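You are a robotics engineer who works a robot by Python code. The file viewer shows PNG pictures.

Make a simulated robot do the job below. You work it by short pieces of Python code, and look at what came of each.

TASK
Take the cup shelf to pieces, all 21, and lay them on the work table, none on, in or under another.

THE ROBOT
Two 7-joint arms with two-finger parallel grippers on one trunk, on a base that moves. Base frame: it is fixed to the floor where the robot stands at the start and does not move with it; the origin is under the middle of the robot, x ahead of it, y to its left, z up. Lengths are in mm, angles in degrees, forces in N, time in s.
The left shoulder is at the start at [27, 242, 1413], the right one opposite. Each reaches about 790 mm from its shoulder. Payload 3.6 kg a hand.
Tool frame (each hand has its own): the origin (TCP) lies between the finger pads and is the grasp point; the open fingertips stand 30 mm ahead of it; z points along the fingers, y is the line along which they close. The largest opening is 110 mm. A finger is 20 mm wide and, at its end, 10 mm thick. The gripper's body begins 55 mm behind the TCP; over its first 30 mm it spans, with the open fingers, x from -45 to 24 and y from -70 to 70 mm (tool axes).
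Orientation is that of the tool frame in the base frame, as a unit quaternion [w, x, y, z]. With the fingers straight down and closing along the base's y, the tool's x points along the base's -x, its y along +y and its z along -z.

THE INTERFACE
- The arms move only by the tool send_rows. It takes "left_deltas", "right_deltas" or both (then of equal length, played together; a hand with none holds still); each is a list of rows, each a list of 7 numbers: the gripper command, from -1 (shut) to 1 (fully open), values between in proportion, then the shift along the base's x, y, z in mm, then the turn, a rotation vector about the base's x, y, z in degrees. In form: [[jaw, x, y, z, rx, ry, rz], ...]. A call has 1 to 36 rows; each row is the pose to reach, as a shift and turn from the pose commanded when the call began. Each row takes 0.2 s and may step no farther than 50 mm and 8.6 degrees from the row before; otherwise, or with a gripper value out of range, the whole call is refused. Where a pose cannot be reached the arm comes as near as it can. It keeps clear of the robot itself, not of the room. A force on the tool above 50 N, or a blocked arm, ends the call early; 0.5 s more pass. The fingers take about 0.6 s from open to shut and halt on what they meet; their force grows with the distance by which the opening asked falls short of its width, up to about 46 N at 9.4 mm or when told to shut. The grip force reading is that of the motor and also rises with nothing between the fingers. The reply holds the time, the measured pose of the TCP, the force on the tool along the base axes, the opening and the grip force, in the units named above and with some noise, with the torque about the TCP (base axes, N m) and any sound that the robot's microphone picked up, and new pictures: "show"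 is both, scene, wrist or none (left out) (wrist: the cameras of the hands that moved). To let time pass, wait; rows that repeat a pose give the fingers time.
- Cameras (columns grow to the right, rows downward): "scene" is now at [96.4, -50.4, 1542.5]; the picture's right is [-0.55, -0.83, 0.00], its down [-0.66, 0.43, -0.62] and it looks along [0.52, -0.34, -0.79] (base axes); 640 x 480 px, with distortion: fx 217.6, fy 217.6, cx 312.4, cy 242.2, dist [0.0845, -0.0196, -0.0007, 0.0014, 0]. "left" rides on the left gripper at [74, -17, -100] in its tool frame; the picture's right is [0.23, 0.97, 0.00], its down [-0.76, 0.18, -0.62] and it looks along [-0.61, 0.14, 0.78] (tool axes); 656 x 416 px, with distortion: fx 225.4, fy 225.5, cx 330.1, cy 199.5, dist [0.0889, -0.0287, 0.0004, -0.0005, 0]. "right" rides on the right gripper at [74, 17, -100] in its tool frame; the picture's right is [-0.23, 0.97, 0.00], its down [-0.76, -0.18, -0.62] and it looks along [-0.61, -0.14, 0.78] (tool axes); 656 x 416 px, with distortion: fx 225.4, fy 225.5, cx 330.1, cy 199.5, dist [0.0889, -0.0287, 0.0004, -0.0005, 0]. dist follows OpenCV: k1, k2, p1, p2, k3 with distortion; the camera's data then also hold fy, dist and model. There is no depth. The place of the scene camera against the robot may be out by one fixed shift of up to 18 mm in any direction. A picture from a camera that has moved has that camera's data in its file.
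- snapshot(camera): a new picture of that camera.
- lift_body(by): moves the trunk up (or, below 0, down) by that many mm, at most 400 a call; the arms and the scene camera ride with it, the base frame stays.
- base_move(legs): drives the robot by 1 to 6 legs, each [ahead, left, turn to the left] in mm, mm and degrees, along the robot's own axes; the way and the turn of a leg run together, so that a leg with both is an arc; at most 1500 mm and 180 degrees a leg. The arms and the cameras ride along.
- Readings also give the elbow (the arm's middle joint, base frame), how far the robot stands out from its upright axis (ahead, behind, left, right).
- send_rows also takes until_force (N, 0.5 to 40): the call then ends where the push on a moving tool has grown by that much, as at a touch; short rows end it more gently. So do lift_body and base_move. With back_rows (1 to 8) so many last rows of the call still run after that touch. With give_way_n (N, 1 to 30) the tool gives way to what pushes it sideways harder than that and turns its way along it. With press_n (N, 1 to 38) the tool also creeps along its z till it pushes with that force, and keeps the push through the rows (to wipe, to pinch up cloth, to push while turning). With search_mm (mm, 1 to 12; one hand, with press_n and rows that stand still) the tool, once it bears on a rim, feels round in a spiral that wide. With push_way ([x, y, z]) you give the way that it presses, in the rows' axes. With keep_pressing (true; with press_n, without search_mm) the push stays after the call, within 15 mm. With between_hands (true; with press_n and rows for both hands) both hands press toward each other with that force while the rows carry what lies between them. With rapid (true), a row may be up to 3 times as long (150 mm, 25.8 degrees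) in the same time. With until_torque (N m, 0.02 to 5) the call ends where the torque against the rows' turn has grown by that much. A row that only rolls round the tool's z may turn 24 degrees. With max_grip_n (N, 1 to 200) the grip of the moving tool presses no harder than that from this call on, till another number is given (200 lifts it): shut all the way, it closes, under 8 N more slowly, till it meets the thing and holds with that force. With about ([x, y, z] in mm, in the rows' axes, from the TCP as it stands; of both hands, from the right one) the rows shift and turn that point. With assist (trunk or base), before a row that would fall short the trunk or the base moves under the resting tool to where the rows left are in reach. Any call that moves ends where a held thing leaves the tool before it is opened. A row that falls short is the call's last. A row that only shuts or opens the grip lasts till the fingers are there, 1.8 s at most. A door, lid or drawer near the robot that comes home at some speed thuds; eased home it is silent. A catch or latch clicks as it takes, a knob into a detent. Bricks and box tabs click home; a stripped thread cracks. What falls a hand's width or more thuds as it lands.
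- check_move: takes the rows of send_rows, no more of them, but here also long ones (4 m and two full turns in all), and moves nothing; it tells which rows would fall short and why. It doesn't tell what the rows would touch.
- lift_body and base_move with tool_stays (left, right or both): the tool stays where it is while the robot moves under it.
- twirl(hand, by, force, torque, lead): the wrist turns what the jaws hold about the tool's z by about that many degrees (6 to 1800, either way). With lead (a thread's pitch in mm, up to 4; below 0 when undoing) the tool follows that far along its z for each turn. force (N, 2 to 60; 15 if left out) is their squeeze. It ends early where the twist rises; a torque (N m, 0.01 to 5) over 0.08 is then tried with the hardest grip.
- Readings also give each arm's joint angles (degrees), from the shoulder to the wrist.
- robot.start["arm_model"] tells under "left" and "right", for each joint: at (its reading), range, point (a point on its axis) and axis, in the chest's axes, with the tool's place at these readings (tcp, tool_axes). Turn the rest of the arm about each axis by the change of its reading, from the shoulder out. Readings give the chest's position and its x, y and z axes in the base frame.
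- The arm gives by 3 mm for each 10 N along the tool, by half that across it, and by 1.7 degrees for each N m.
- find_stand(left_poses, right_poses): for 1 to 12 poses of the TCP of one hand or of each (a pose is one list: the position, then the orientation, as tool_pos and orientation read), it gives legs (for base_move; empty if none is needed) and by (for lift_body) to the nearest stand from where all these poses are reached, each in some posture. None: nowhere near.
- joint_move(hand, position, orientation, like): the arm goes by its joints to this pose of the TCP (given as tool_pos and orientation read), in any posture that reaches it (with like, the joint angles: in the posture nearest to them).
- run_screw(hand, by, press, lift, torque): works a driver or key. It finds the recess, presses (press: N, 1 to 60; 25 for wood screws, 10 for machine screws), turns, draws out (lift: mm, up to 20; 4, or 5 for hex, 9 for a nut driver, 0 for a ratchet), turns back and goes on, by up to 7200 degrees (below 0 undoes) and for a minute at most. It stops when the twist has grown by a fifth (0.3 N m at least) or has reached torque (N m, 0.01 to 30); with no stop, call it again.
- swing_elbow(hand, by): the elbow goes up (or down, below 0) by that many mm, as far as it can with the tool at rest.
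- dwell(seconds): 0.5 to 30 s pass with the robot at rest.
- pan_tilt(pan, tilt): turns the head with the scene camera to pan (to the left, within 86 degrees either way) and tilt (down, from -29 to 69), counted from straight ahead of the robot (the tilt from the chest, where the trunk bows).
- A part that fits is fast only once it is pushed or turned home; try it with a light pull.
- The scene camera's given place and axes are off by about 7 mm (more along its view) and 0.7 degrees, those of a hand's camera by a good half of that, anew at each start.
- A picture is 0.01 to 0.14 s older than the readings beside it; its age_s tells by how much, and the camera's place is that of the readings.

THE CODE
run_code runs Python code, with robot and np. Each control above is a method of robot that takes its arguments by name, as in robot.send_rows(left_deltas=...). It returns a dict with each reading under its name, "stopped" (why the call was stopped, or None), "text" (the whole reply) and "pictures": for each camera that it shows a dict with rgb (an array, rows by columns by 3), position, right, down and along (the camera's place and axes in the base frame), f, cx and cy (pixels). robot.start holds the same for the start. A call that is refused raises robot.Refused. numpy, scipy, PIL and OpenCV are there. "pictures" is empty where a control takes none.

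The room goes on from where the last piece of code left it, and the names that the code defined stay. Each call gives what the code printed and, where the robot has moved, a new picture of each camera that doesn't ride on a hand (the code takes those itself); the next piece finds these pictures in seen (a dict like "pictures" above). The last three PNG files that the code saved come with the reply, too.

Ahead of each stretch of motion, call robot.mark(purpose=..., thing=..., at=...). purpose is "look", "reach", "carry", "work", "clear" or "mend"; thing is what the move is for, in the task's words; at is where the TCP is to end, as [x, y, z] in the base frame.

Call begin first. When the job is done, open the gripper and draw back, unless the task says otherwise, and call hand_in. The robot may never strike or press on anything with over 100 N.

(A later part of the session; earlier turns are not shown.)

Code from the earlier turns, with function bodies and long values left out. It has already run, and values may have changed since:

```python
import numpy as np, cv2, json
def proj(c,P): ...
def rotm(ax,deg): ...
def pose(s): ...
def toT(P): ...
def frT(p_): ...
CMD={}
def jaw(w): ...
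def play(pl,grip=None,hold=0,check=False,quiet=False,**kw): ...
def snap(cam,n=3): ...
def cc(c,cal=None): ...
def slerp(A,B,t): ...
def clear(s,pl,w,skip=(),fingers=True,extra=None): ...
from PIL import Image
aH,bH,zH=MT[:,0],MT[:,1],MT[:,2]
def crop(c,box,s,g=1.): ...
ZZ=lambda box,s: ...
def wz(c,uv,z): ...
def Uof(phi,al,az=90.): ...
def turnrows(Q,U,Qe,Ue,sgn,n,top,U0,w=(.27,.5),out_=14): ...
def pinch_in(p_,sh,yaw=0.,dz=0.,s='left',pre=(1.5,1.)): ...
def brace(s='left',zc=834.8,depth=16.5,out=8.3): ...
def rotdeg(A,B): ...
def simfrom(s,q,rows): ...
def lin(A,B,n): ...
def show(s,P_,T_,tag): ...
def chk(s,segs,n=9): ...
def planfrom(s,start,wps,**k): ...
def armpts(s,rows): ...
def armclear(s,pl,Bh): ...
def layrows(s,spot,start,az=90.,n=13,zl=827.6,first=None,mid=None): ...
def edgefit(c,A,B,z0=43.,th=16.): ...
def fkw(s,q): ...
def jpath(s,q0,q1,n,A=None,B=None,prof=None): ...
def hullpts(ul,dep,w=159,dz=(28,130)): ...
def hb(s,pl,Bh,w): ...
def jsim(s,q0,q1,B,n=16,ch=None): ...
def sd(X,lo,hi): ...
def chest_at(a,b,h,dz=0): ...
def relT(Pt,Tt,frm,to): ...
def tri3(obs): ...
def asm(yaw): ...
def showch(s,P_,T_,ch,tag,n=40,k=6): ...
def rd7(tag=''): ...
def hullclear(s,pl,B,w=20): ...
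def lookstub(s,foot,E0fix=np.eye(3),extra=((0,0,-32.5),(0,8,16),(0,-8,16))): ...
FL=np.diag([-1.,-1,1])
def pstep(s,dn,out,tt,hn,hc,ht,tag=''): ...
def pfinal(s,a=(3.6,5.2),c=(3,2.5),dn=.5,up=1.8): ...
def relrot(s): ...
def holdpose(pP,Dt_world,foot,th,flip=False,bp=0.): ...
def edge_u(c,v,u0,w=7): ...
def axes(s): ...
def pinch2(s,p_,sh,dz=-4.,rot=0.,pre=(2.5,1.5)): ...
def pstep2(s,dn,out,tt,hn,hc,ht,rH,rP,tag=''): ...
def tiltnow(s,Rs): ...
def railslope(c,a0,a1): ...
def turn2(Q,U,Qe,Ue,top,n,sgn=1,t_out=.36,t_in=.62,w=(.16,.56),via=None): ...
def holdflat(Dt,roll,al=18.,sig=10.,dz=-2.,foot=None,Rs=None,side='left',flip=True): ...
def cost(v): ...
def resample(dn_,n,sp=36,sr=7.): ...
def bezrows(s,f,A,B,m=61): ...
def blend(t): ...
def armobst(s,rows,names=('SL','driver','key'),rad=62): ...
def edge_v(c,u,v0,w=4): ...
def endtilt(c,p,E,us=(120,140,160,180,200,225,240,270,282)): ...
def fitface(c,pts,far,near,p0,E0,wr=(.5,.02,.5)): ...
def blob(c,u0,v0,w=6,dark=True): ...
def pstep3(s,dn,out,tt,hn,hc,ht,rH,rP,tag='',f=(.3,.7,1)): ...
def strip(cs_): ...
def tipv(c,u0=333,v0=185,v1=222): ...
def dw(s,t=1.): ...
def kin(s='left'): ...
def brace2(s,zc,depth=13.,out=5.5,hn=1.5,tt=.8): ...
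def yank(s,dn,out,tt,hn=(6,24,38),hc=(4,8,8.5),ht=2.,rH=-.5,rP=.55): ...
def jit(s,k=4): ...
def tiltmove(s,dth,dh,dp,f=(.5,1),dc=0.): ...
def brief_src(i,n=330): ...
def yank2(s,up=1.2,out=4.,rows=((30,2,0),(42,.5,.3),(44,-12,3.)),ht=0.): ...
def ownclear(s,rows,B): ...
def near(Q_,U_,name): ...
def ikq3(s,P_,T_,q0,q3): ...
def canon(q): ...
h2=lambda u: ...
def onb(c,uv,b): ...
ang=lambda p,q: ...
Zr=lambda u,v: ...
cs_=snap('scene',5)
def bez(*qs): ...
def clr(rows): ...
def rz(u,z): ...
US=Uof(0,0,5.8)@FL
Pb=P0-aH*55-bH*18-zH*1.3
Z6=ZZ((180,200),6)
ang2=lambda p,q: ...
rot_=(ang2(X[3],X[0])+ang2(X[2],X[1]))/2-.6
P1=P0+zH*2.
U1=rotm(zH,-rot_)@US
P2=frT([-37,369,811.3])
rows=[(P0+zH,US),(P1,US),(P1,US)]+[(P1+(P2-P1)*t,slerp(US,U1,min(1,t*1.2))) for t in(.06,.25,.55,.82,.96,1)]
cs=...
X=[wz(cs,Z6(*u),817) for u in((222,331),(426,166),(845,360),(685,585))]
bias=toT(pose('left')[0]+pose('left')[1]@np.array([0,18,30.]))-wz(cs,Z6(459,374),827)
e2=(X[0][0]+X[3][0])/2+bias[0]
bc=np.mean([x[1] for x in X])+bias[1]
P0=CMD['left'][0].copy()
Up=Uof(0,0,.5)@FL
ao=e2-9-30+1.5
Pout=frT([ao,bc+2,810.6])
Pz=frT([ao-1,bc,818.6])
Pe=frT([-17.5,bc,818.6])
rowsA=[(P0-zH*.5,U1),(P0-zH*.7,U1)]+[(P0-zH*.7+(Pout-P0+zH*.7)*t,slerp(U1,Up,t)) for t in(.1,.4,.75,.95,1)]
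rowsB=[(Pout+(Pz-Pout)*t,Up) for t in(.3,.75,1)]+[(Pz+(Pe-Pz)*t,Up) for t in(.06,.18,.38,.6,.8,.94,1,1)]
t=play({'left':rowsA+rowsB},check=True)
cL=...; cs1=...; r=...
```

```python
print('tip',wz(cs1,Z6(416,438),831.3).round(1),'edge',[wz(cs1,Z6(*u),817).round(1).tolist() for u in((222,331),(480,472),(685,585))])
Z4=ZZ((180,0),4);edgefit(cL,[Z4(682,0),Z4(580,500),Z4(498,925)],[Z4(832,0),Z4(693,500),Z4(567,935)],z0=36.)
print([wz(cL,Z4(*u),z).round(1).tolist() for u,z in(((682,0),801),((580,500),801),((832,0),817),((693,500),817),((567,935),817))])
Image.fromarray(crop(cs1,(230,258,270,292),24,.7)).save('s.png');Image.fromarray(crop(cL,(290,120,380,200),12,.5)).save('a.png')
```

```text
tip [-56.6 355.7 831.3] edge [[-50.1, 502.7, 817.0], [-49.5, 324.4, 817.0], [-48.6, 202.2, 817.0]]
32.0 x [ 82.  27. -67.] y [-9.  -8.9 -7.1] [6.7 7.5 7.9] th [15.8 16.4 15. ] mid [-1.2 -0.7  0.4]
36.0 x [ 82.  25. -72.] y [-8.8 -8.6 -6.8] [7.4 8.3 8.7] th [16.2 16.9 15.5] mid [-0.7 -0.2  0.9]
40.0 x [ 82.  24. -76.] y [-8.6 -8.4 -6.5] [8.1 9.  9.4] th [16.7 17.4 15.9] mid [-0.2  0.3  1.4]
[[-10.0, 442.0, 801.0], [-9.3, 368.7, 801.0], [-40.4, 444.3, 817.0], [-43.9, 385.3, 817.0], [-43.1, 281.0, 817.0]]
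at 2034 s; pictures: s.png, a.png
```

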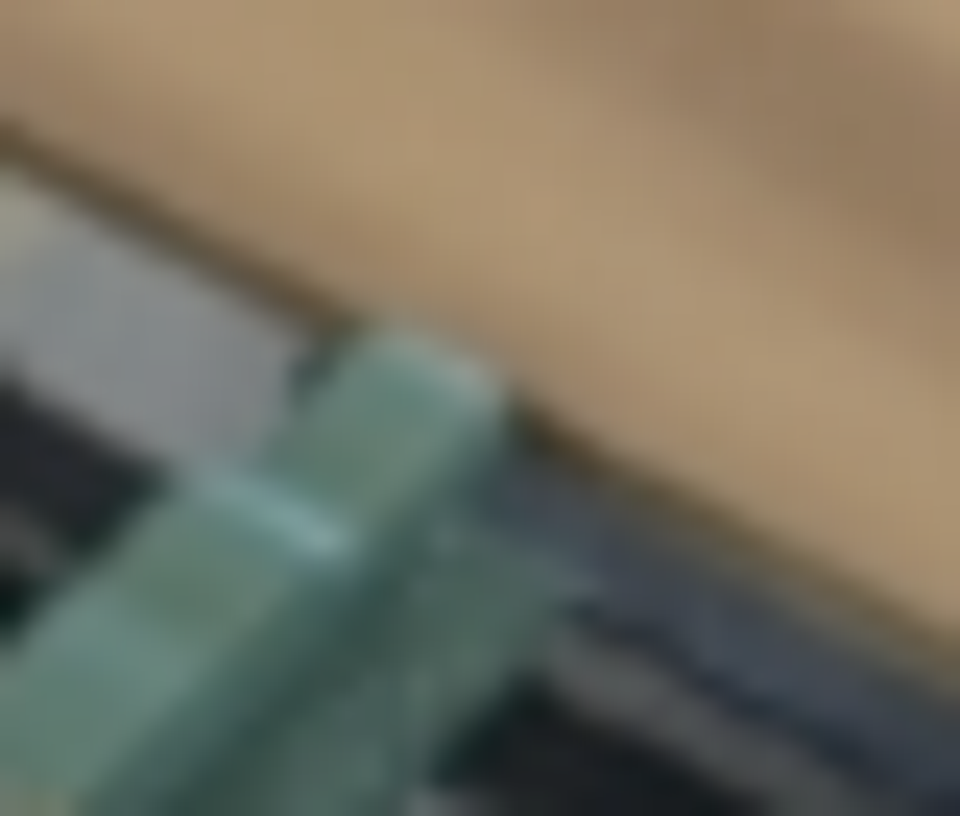

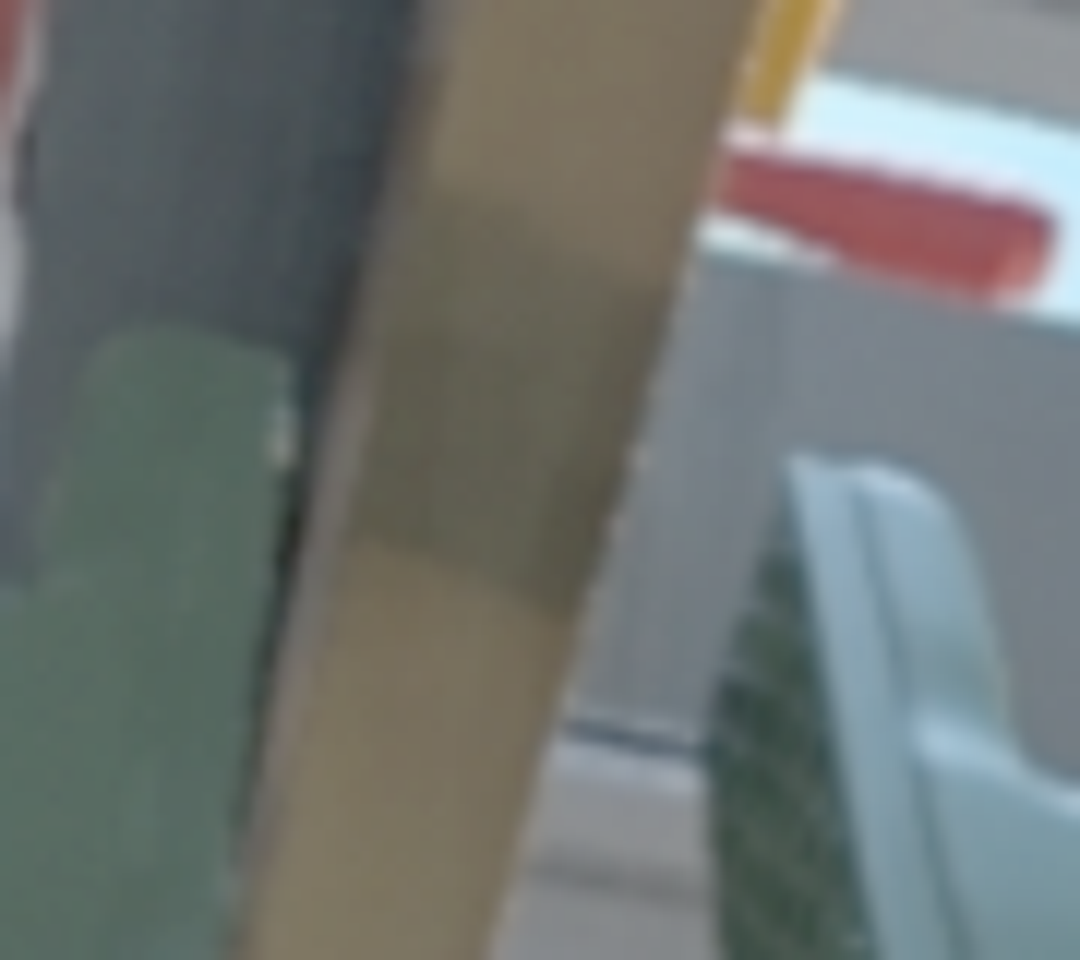

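```python
robot.mark(purpose='carry',thing='lower board',at=Pe.round().tolist())
r=play({'left':rowsB},grip={'left':[jaw(12),jaw(2),jaw(0)]},quiet=True);print(r['stopped'],[l for l in r['text'].split('\n') if 'sound' in l]);rd7()
cs=snap('scene',4);Image.fromarray(crop(cs,(180,200,390,350),6,.8)).save('s.png')
```

```text
None []
 2036.1 R [-0.2 -0.7  0.7] [-0.03  0.02  0.  ] L [-0.5 -0.4  0.8] [ 0.03 -0.06 -0.03] pR [  23.8 -122.4  904.8] pL [-19.  353.3 815.9] w 0.0 69.9
at 2036 s; pictures: scene, s.png
```

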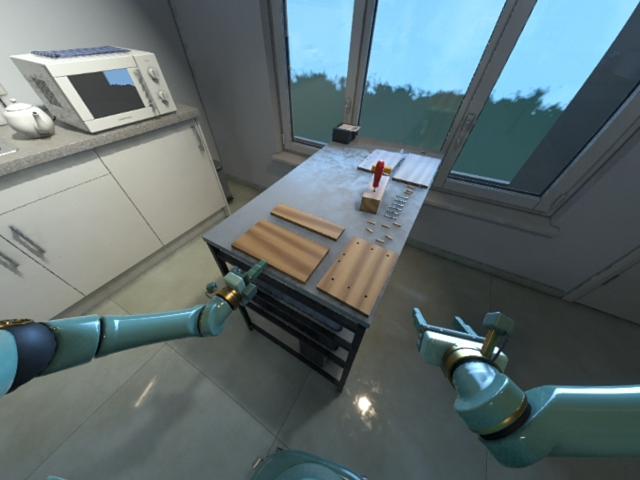

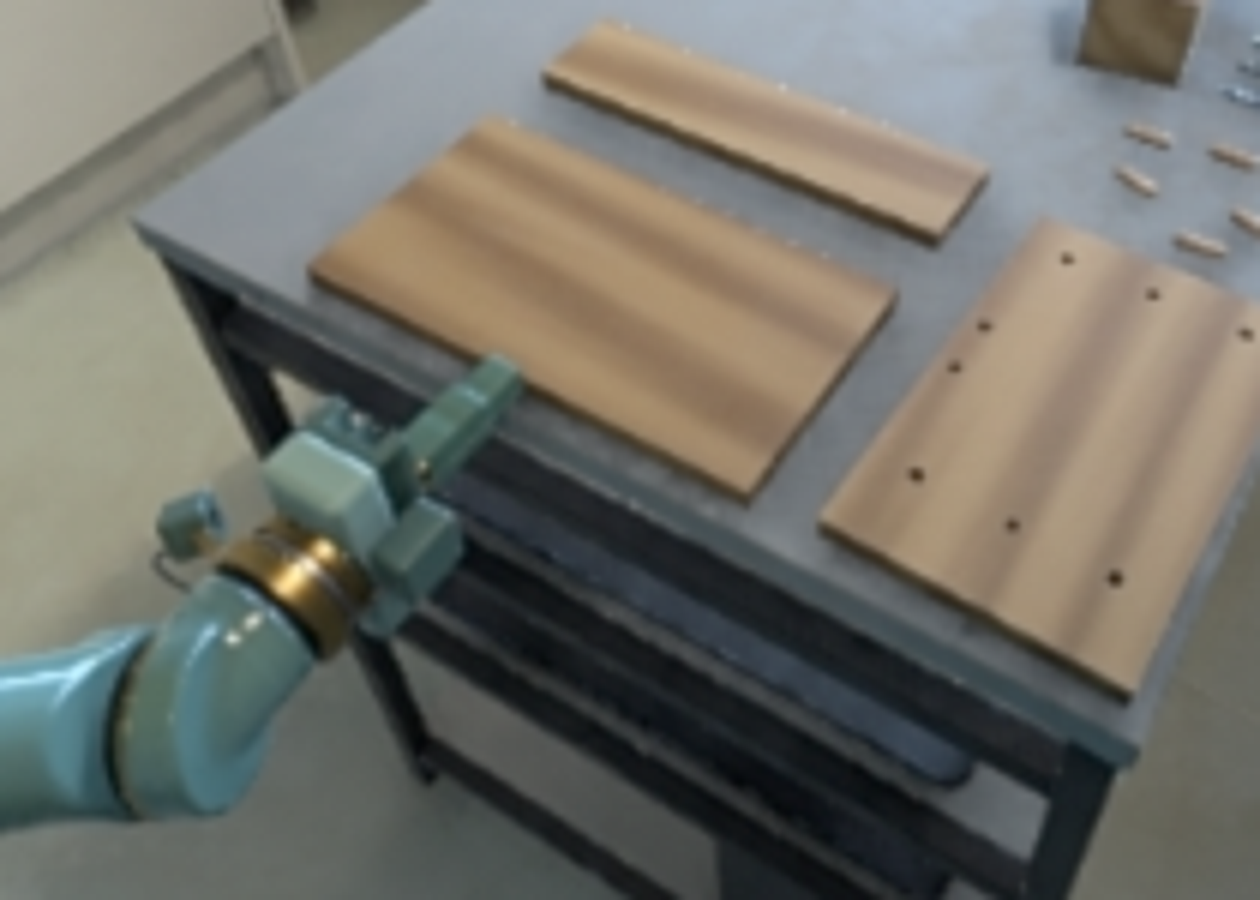

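```python
P0,U0=CMD['left'];Pend=frT([-150,345,900])
rows=planfrom('left',(P0,U0),[(frT([-65,353,826]),U0),(Pend,U0)],n=9)
g=[jaw(0)]*3+[jaw(x) for x in(15,45,80,105,110,110)]
pl={'left':rows,'right':[CMD['right']]*9};t=play(pl,check=True);print(t,[clear('left',[x],(v+1)*55) for x,v in zip(rows,g)])
if 'short' not in t:
    robot.mark(purpose='clear',thing='lower board',at=Pend.round().tolist())
    r=play(pl,grip={'left':[min(1,v) for v in g],'right':1.},quiet=True);print(r['stopped']);rd7()
cs=snap('scene',10);Image.fromarray(crop(cs,(195,115,455,325),5,.85)).save('s.png');Image.fromarray(crop(cs,(345,135,450,255),10,.9)).save('b.png')
cR=snap('right',6);Image.fromarray(crop(cR,(0,0,656,416),2,.8)).save('a.png')
```

```text
every row is in reach [{'table': (8, 0), 'shelves': (28, 0)}, {'table': (13, 0), 'shelves': (35, 0)}, {'table': (33, 0)}, {}, {}, {}, {}, {}, {}]
None
 2038.4 R [ 0.7 -0.3  0.1] [0.01 0.01 0.03] L [0.5 1.  0.5] [ 0.01 -0.03  0.02] pR [  23.8 -122.5  904.6] pL [-153.8  346.6  897.2] w 110.2 109.8
at 2038 s; pictures: scene, s.png, b.png, a.png
```

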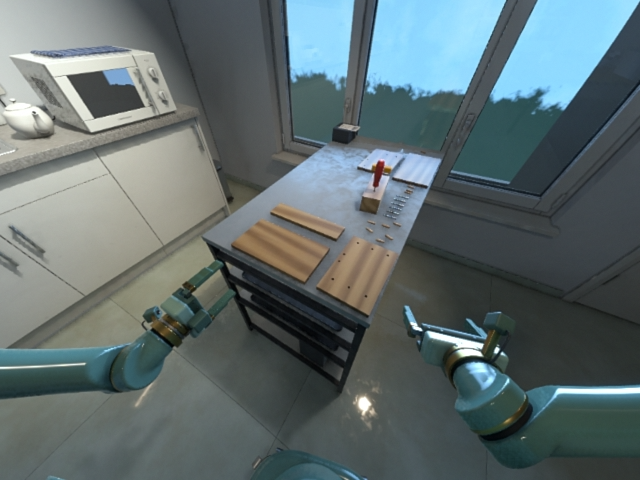

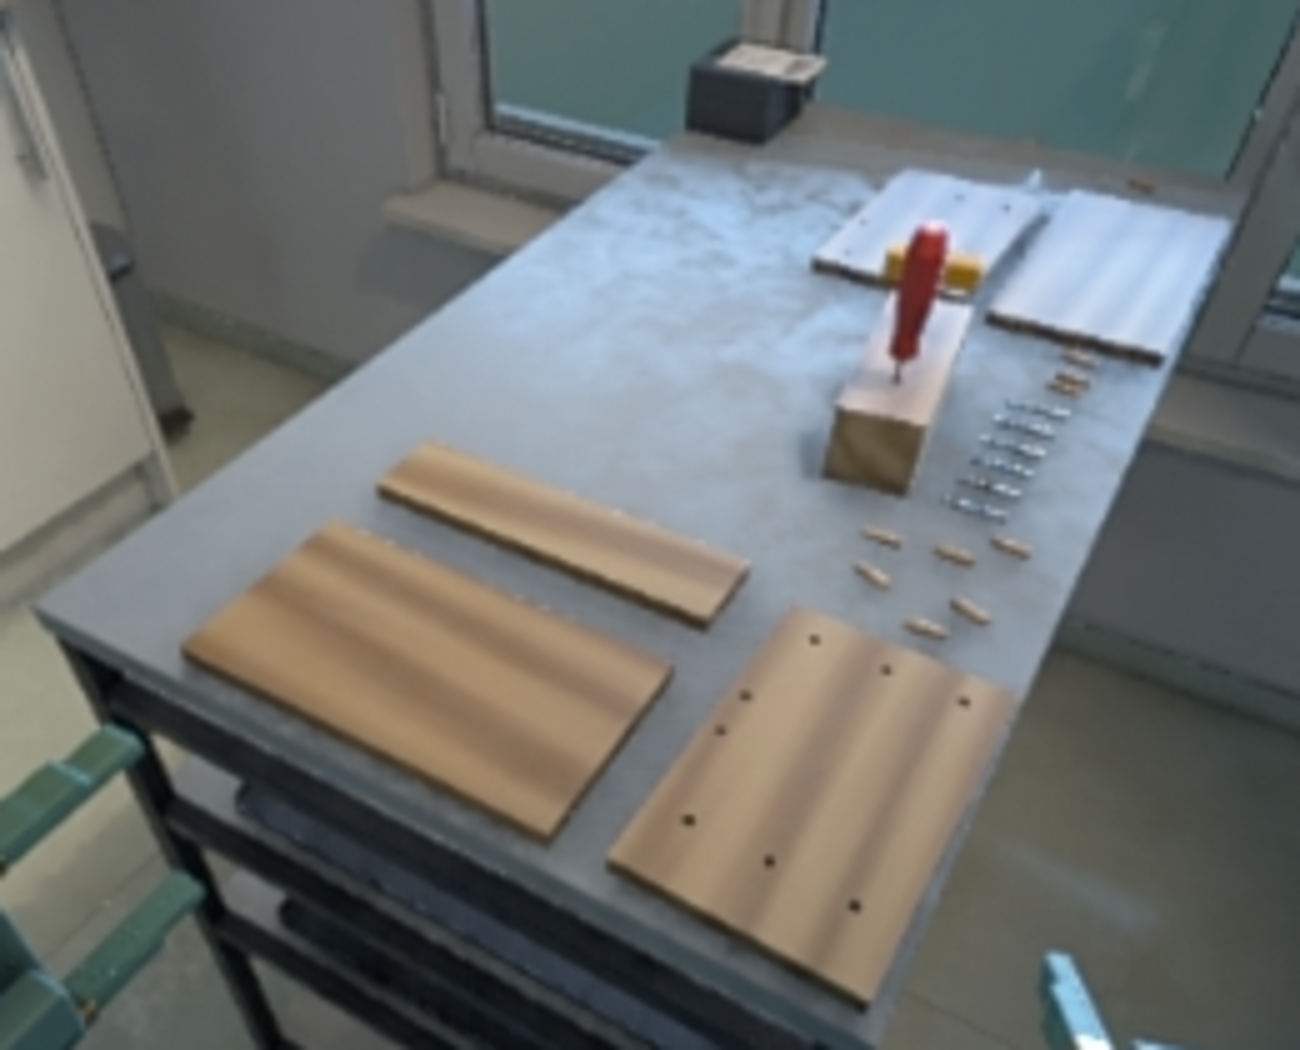

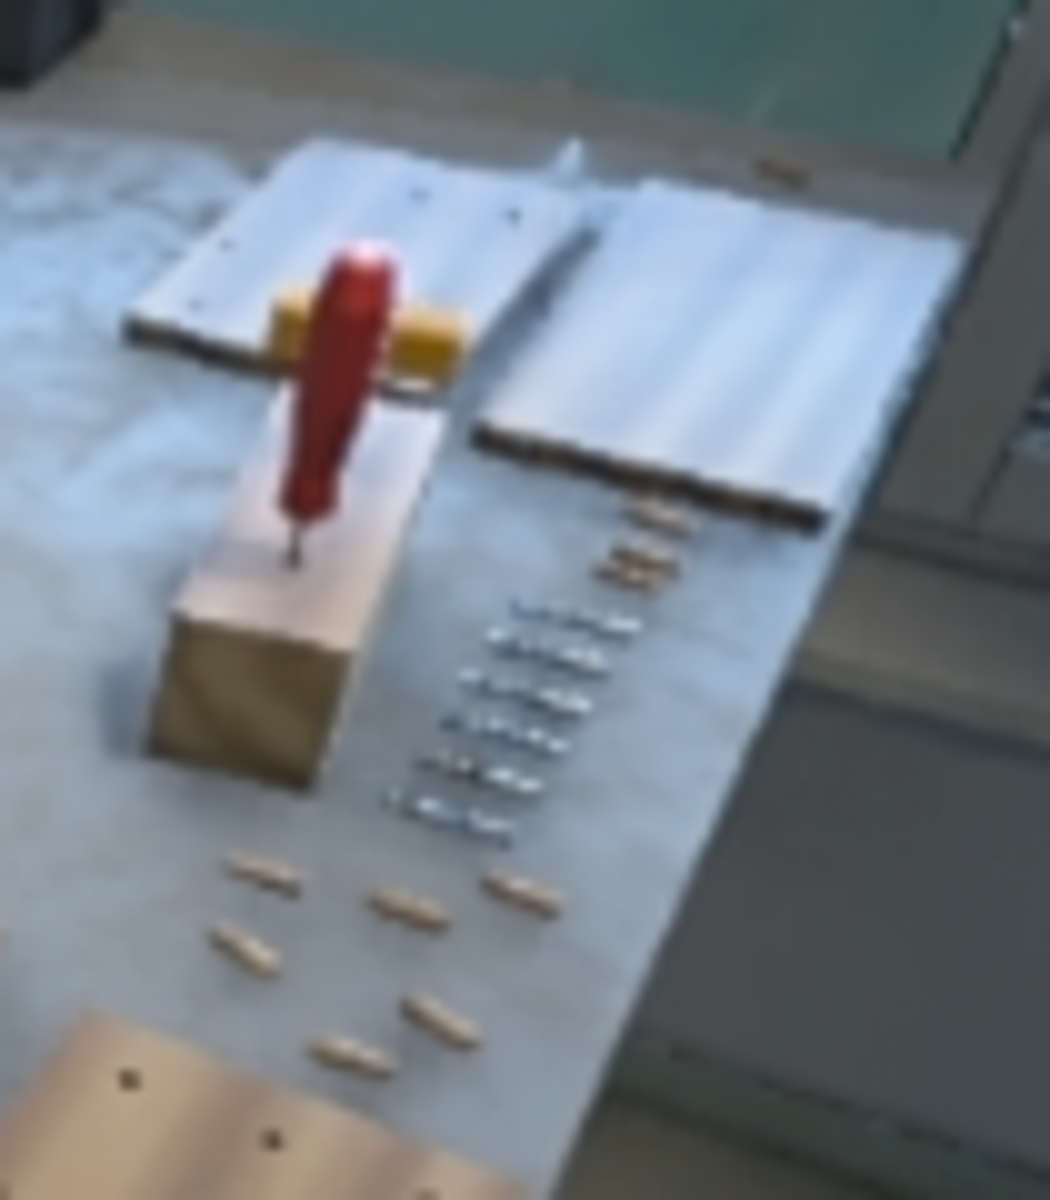

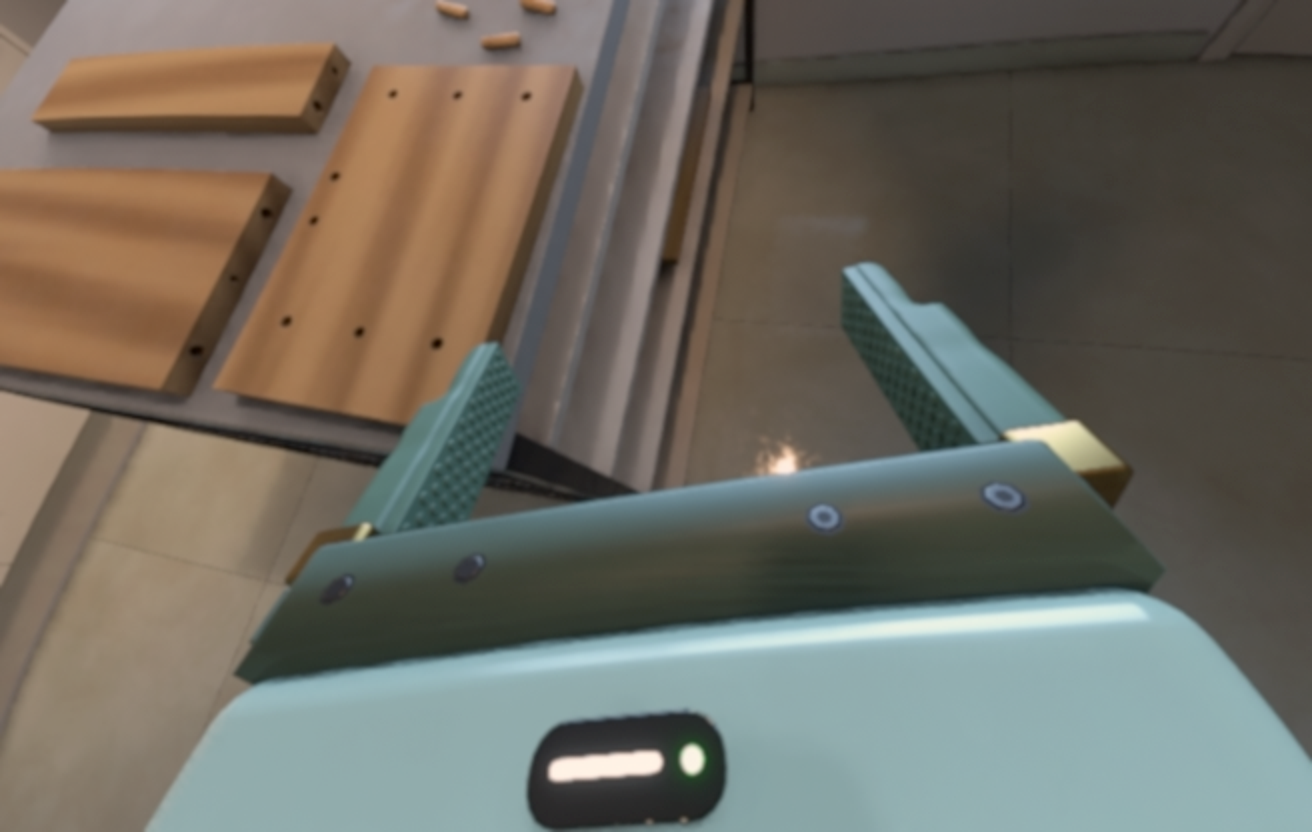

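```python
c00=dict(robot.start['pictures']['scene']);c00['cam']='scene'
def around(c,X,w=55,h=45,s=7):
    u,v=proj(cc(c),np.array([frT(X)]))[0];u,v=int(np.clip(u,w,640-w)),int(np.clip(v,h,480-h));return crop(c,(u-w,v-h,u+w,v+h),s,.8),(u-w,v-h)
A,oA=around(c00,[540,190,890]);B,oB=around(cs_,[540,190,890]);print(oA,oB)
Image.fromarray(np.hstack([A,B])).save('a.png');Image.fromarray(crop(c00,(0,0,640,480),2,.85)).save('b.png')
for c in(c00,cs_,cs): print([(proj(cc(c),np.array([frT(X)]))[0]).round().tolist() for X in([487,181,995],[575,191,935],[1100,550,801])])
```

```text
(272, 115) (376, 191)
[[335.0, 146.0], [326.0, 149.0], [247.0, 135.0]]
[[428.0, 210.0], [451.0, 225.0], [528.0, 193.0]]
[[381.0, 160.0], [383.0, 166.0], [351.0, 138.0]]
at 2038 s; pictures: a.png, b.png
```

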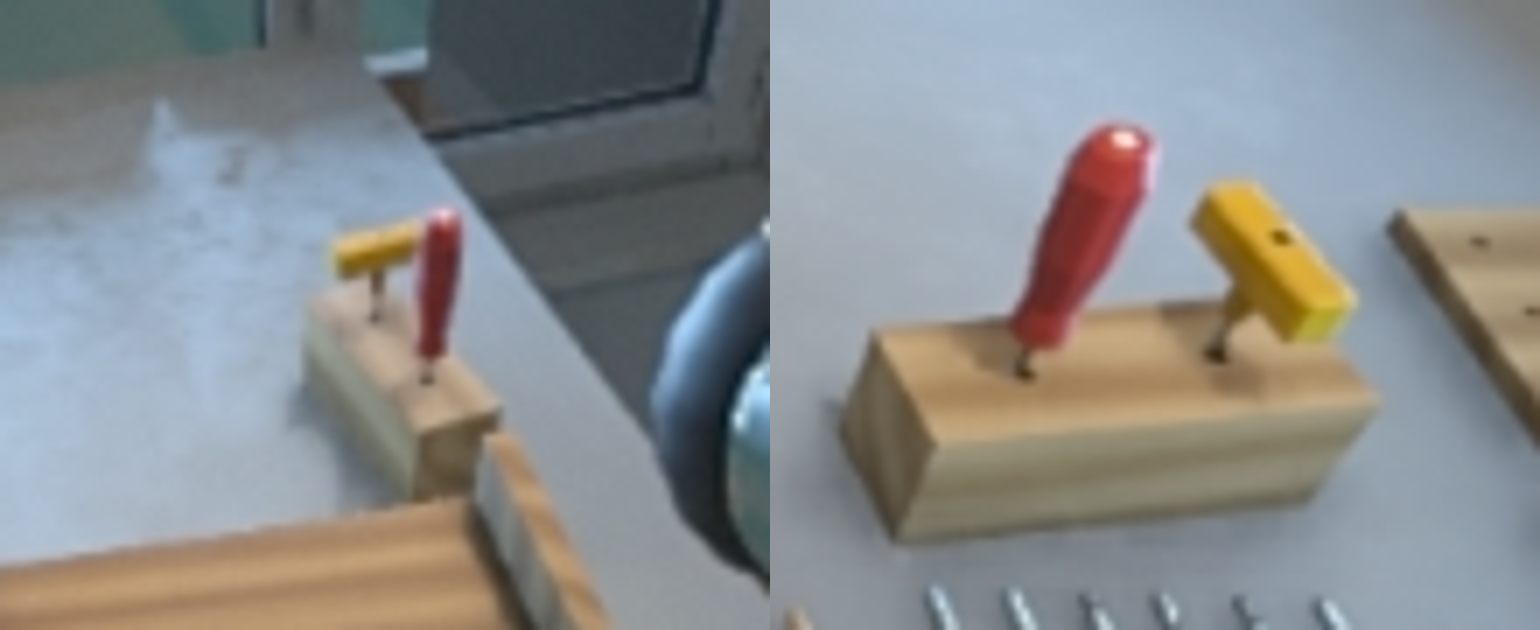

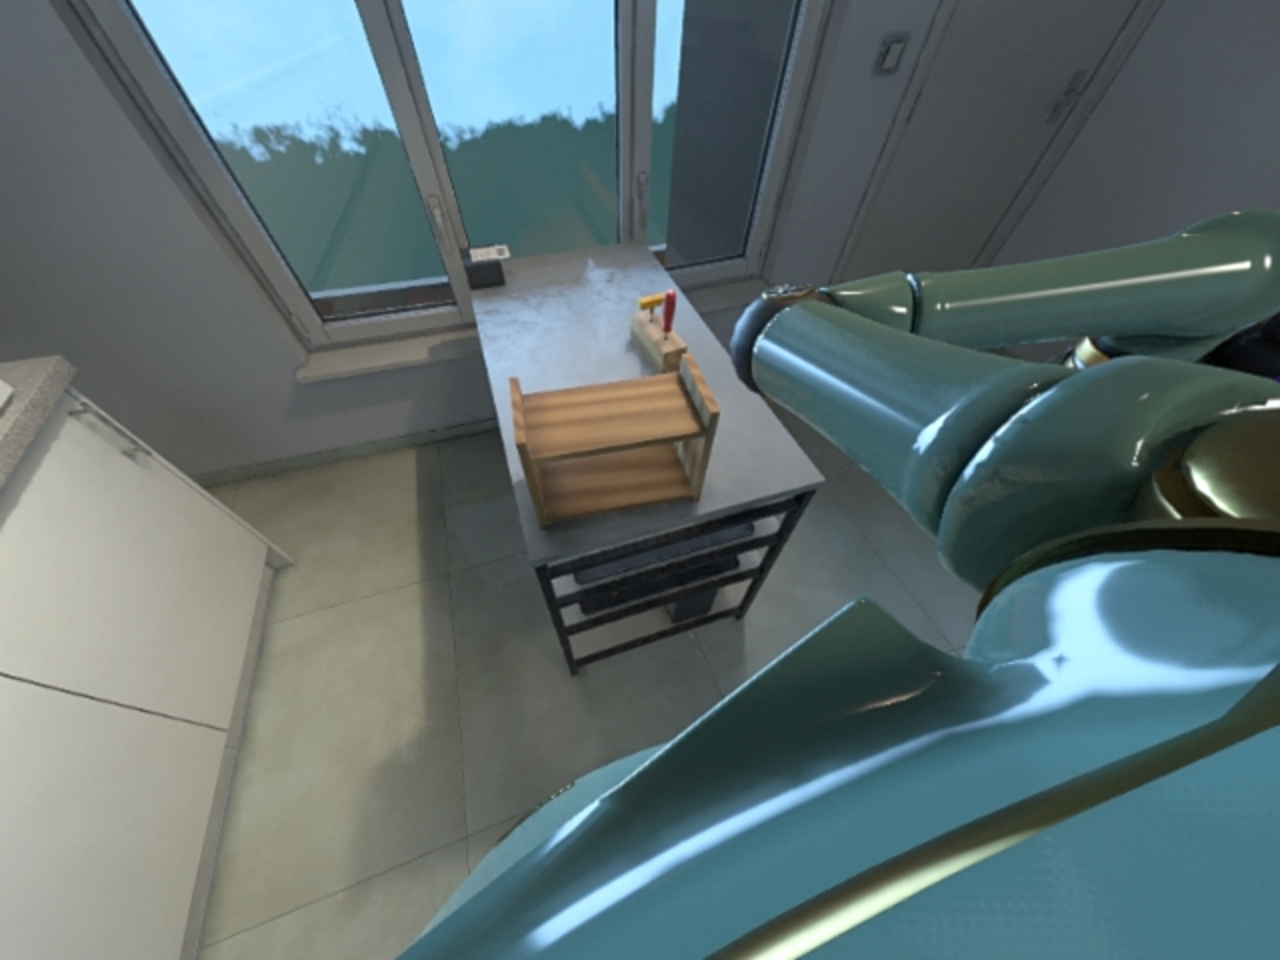

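Request:
hand_in()

```text
Handed in.
```

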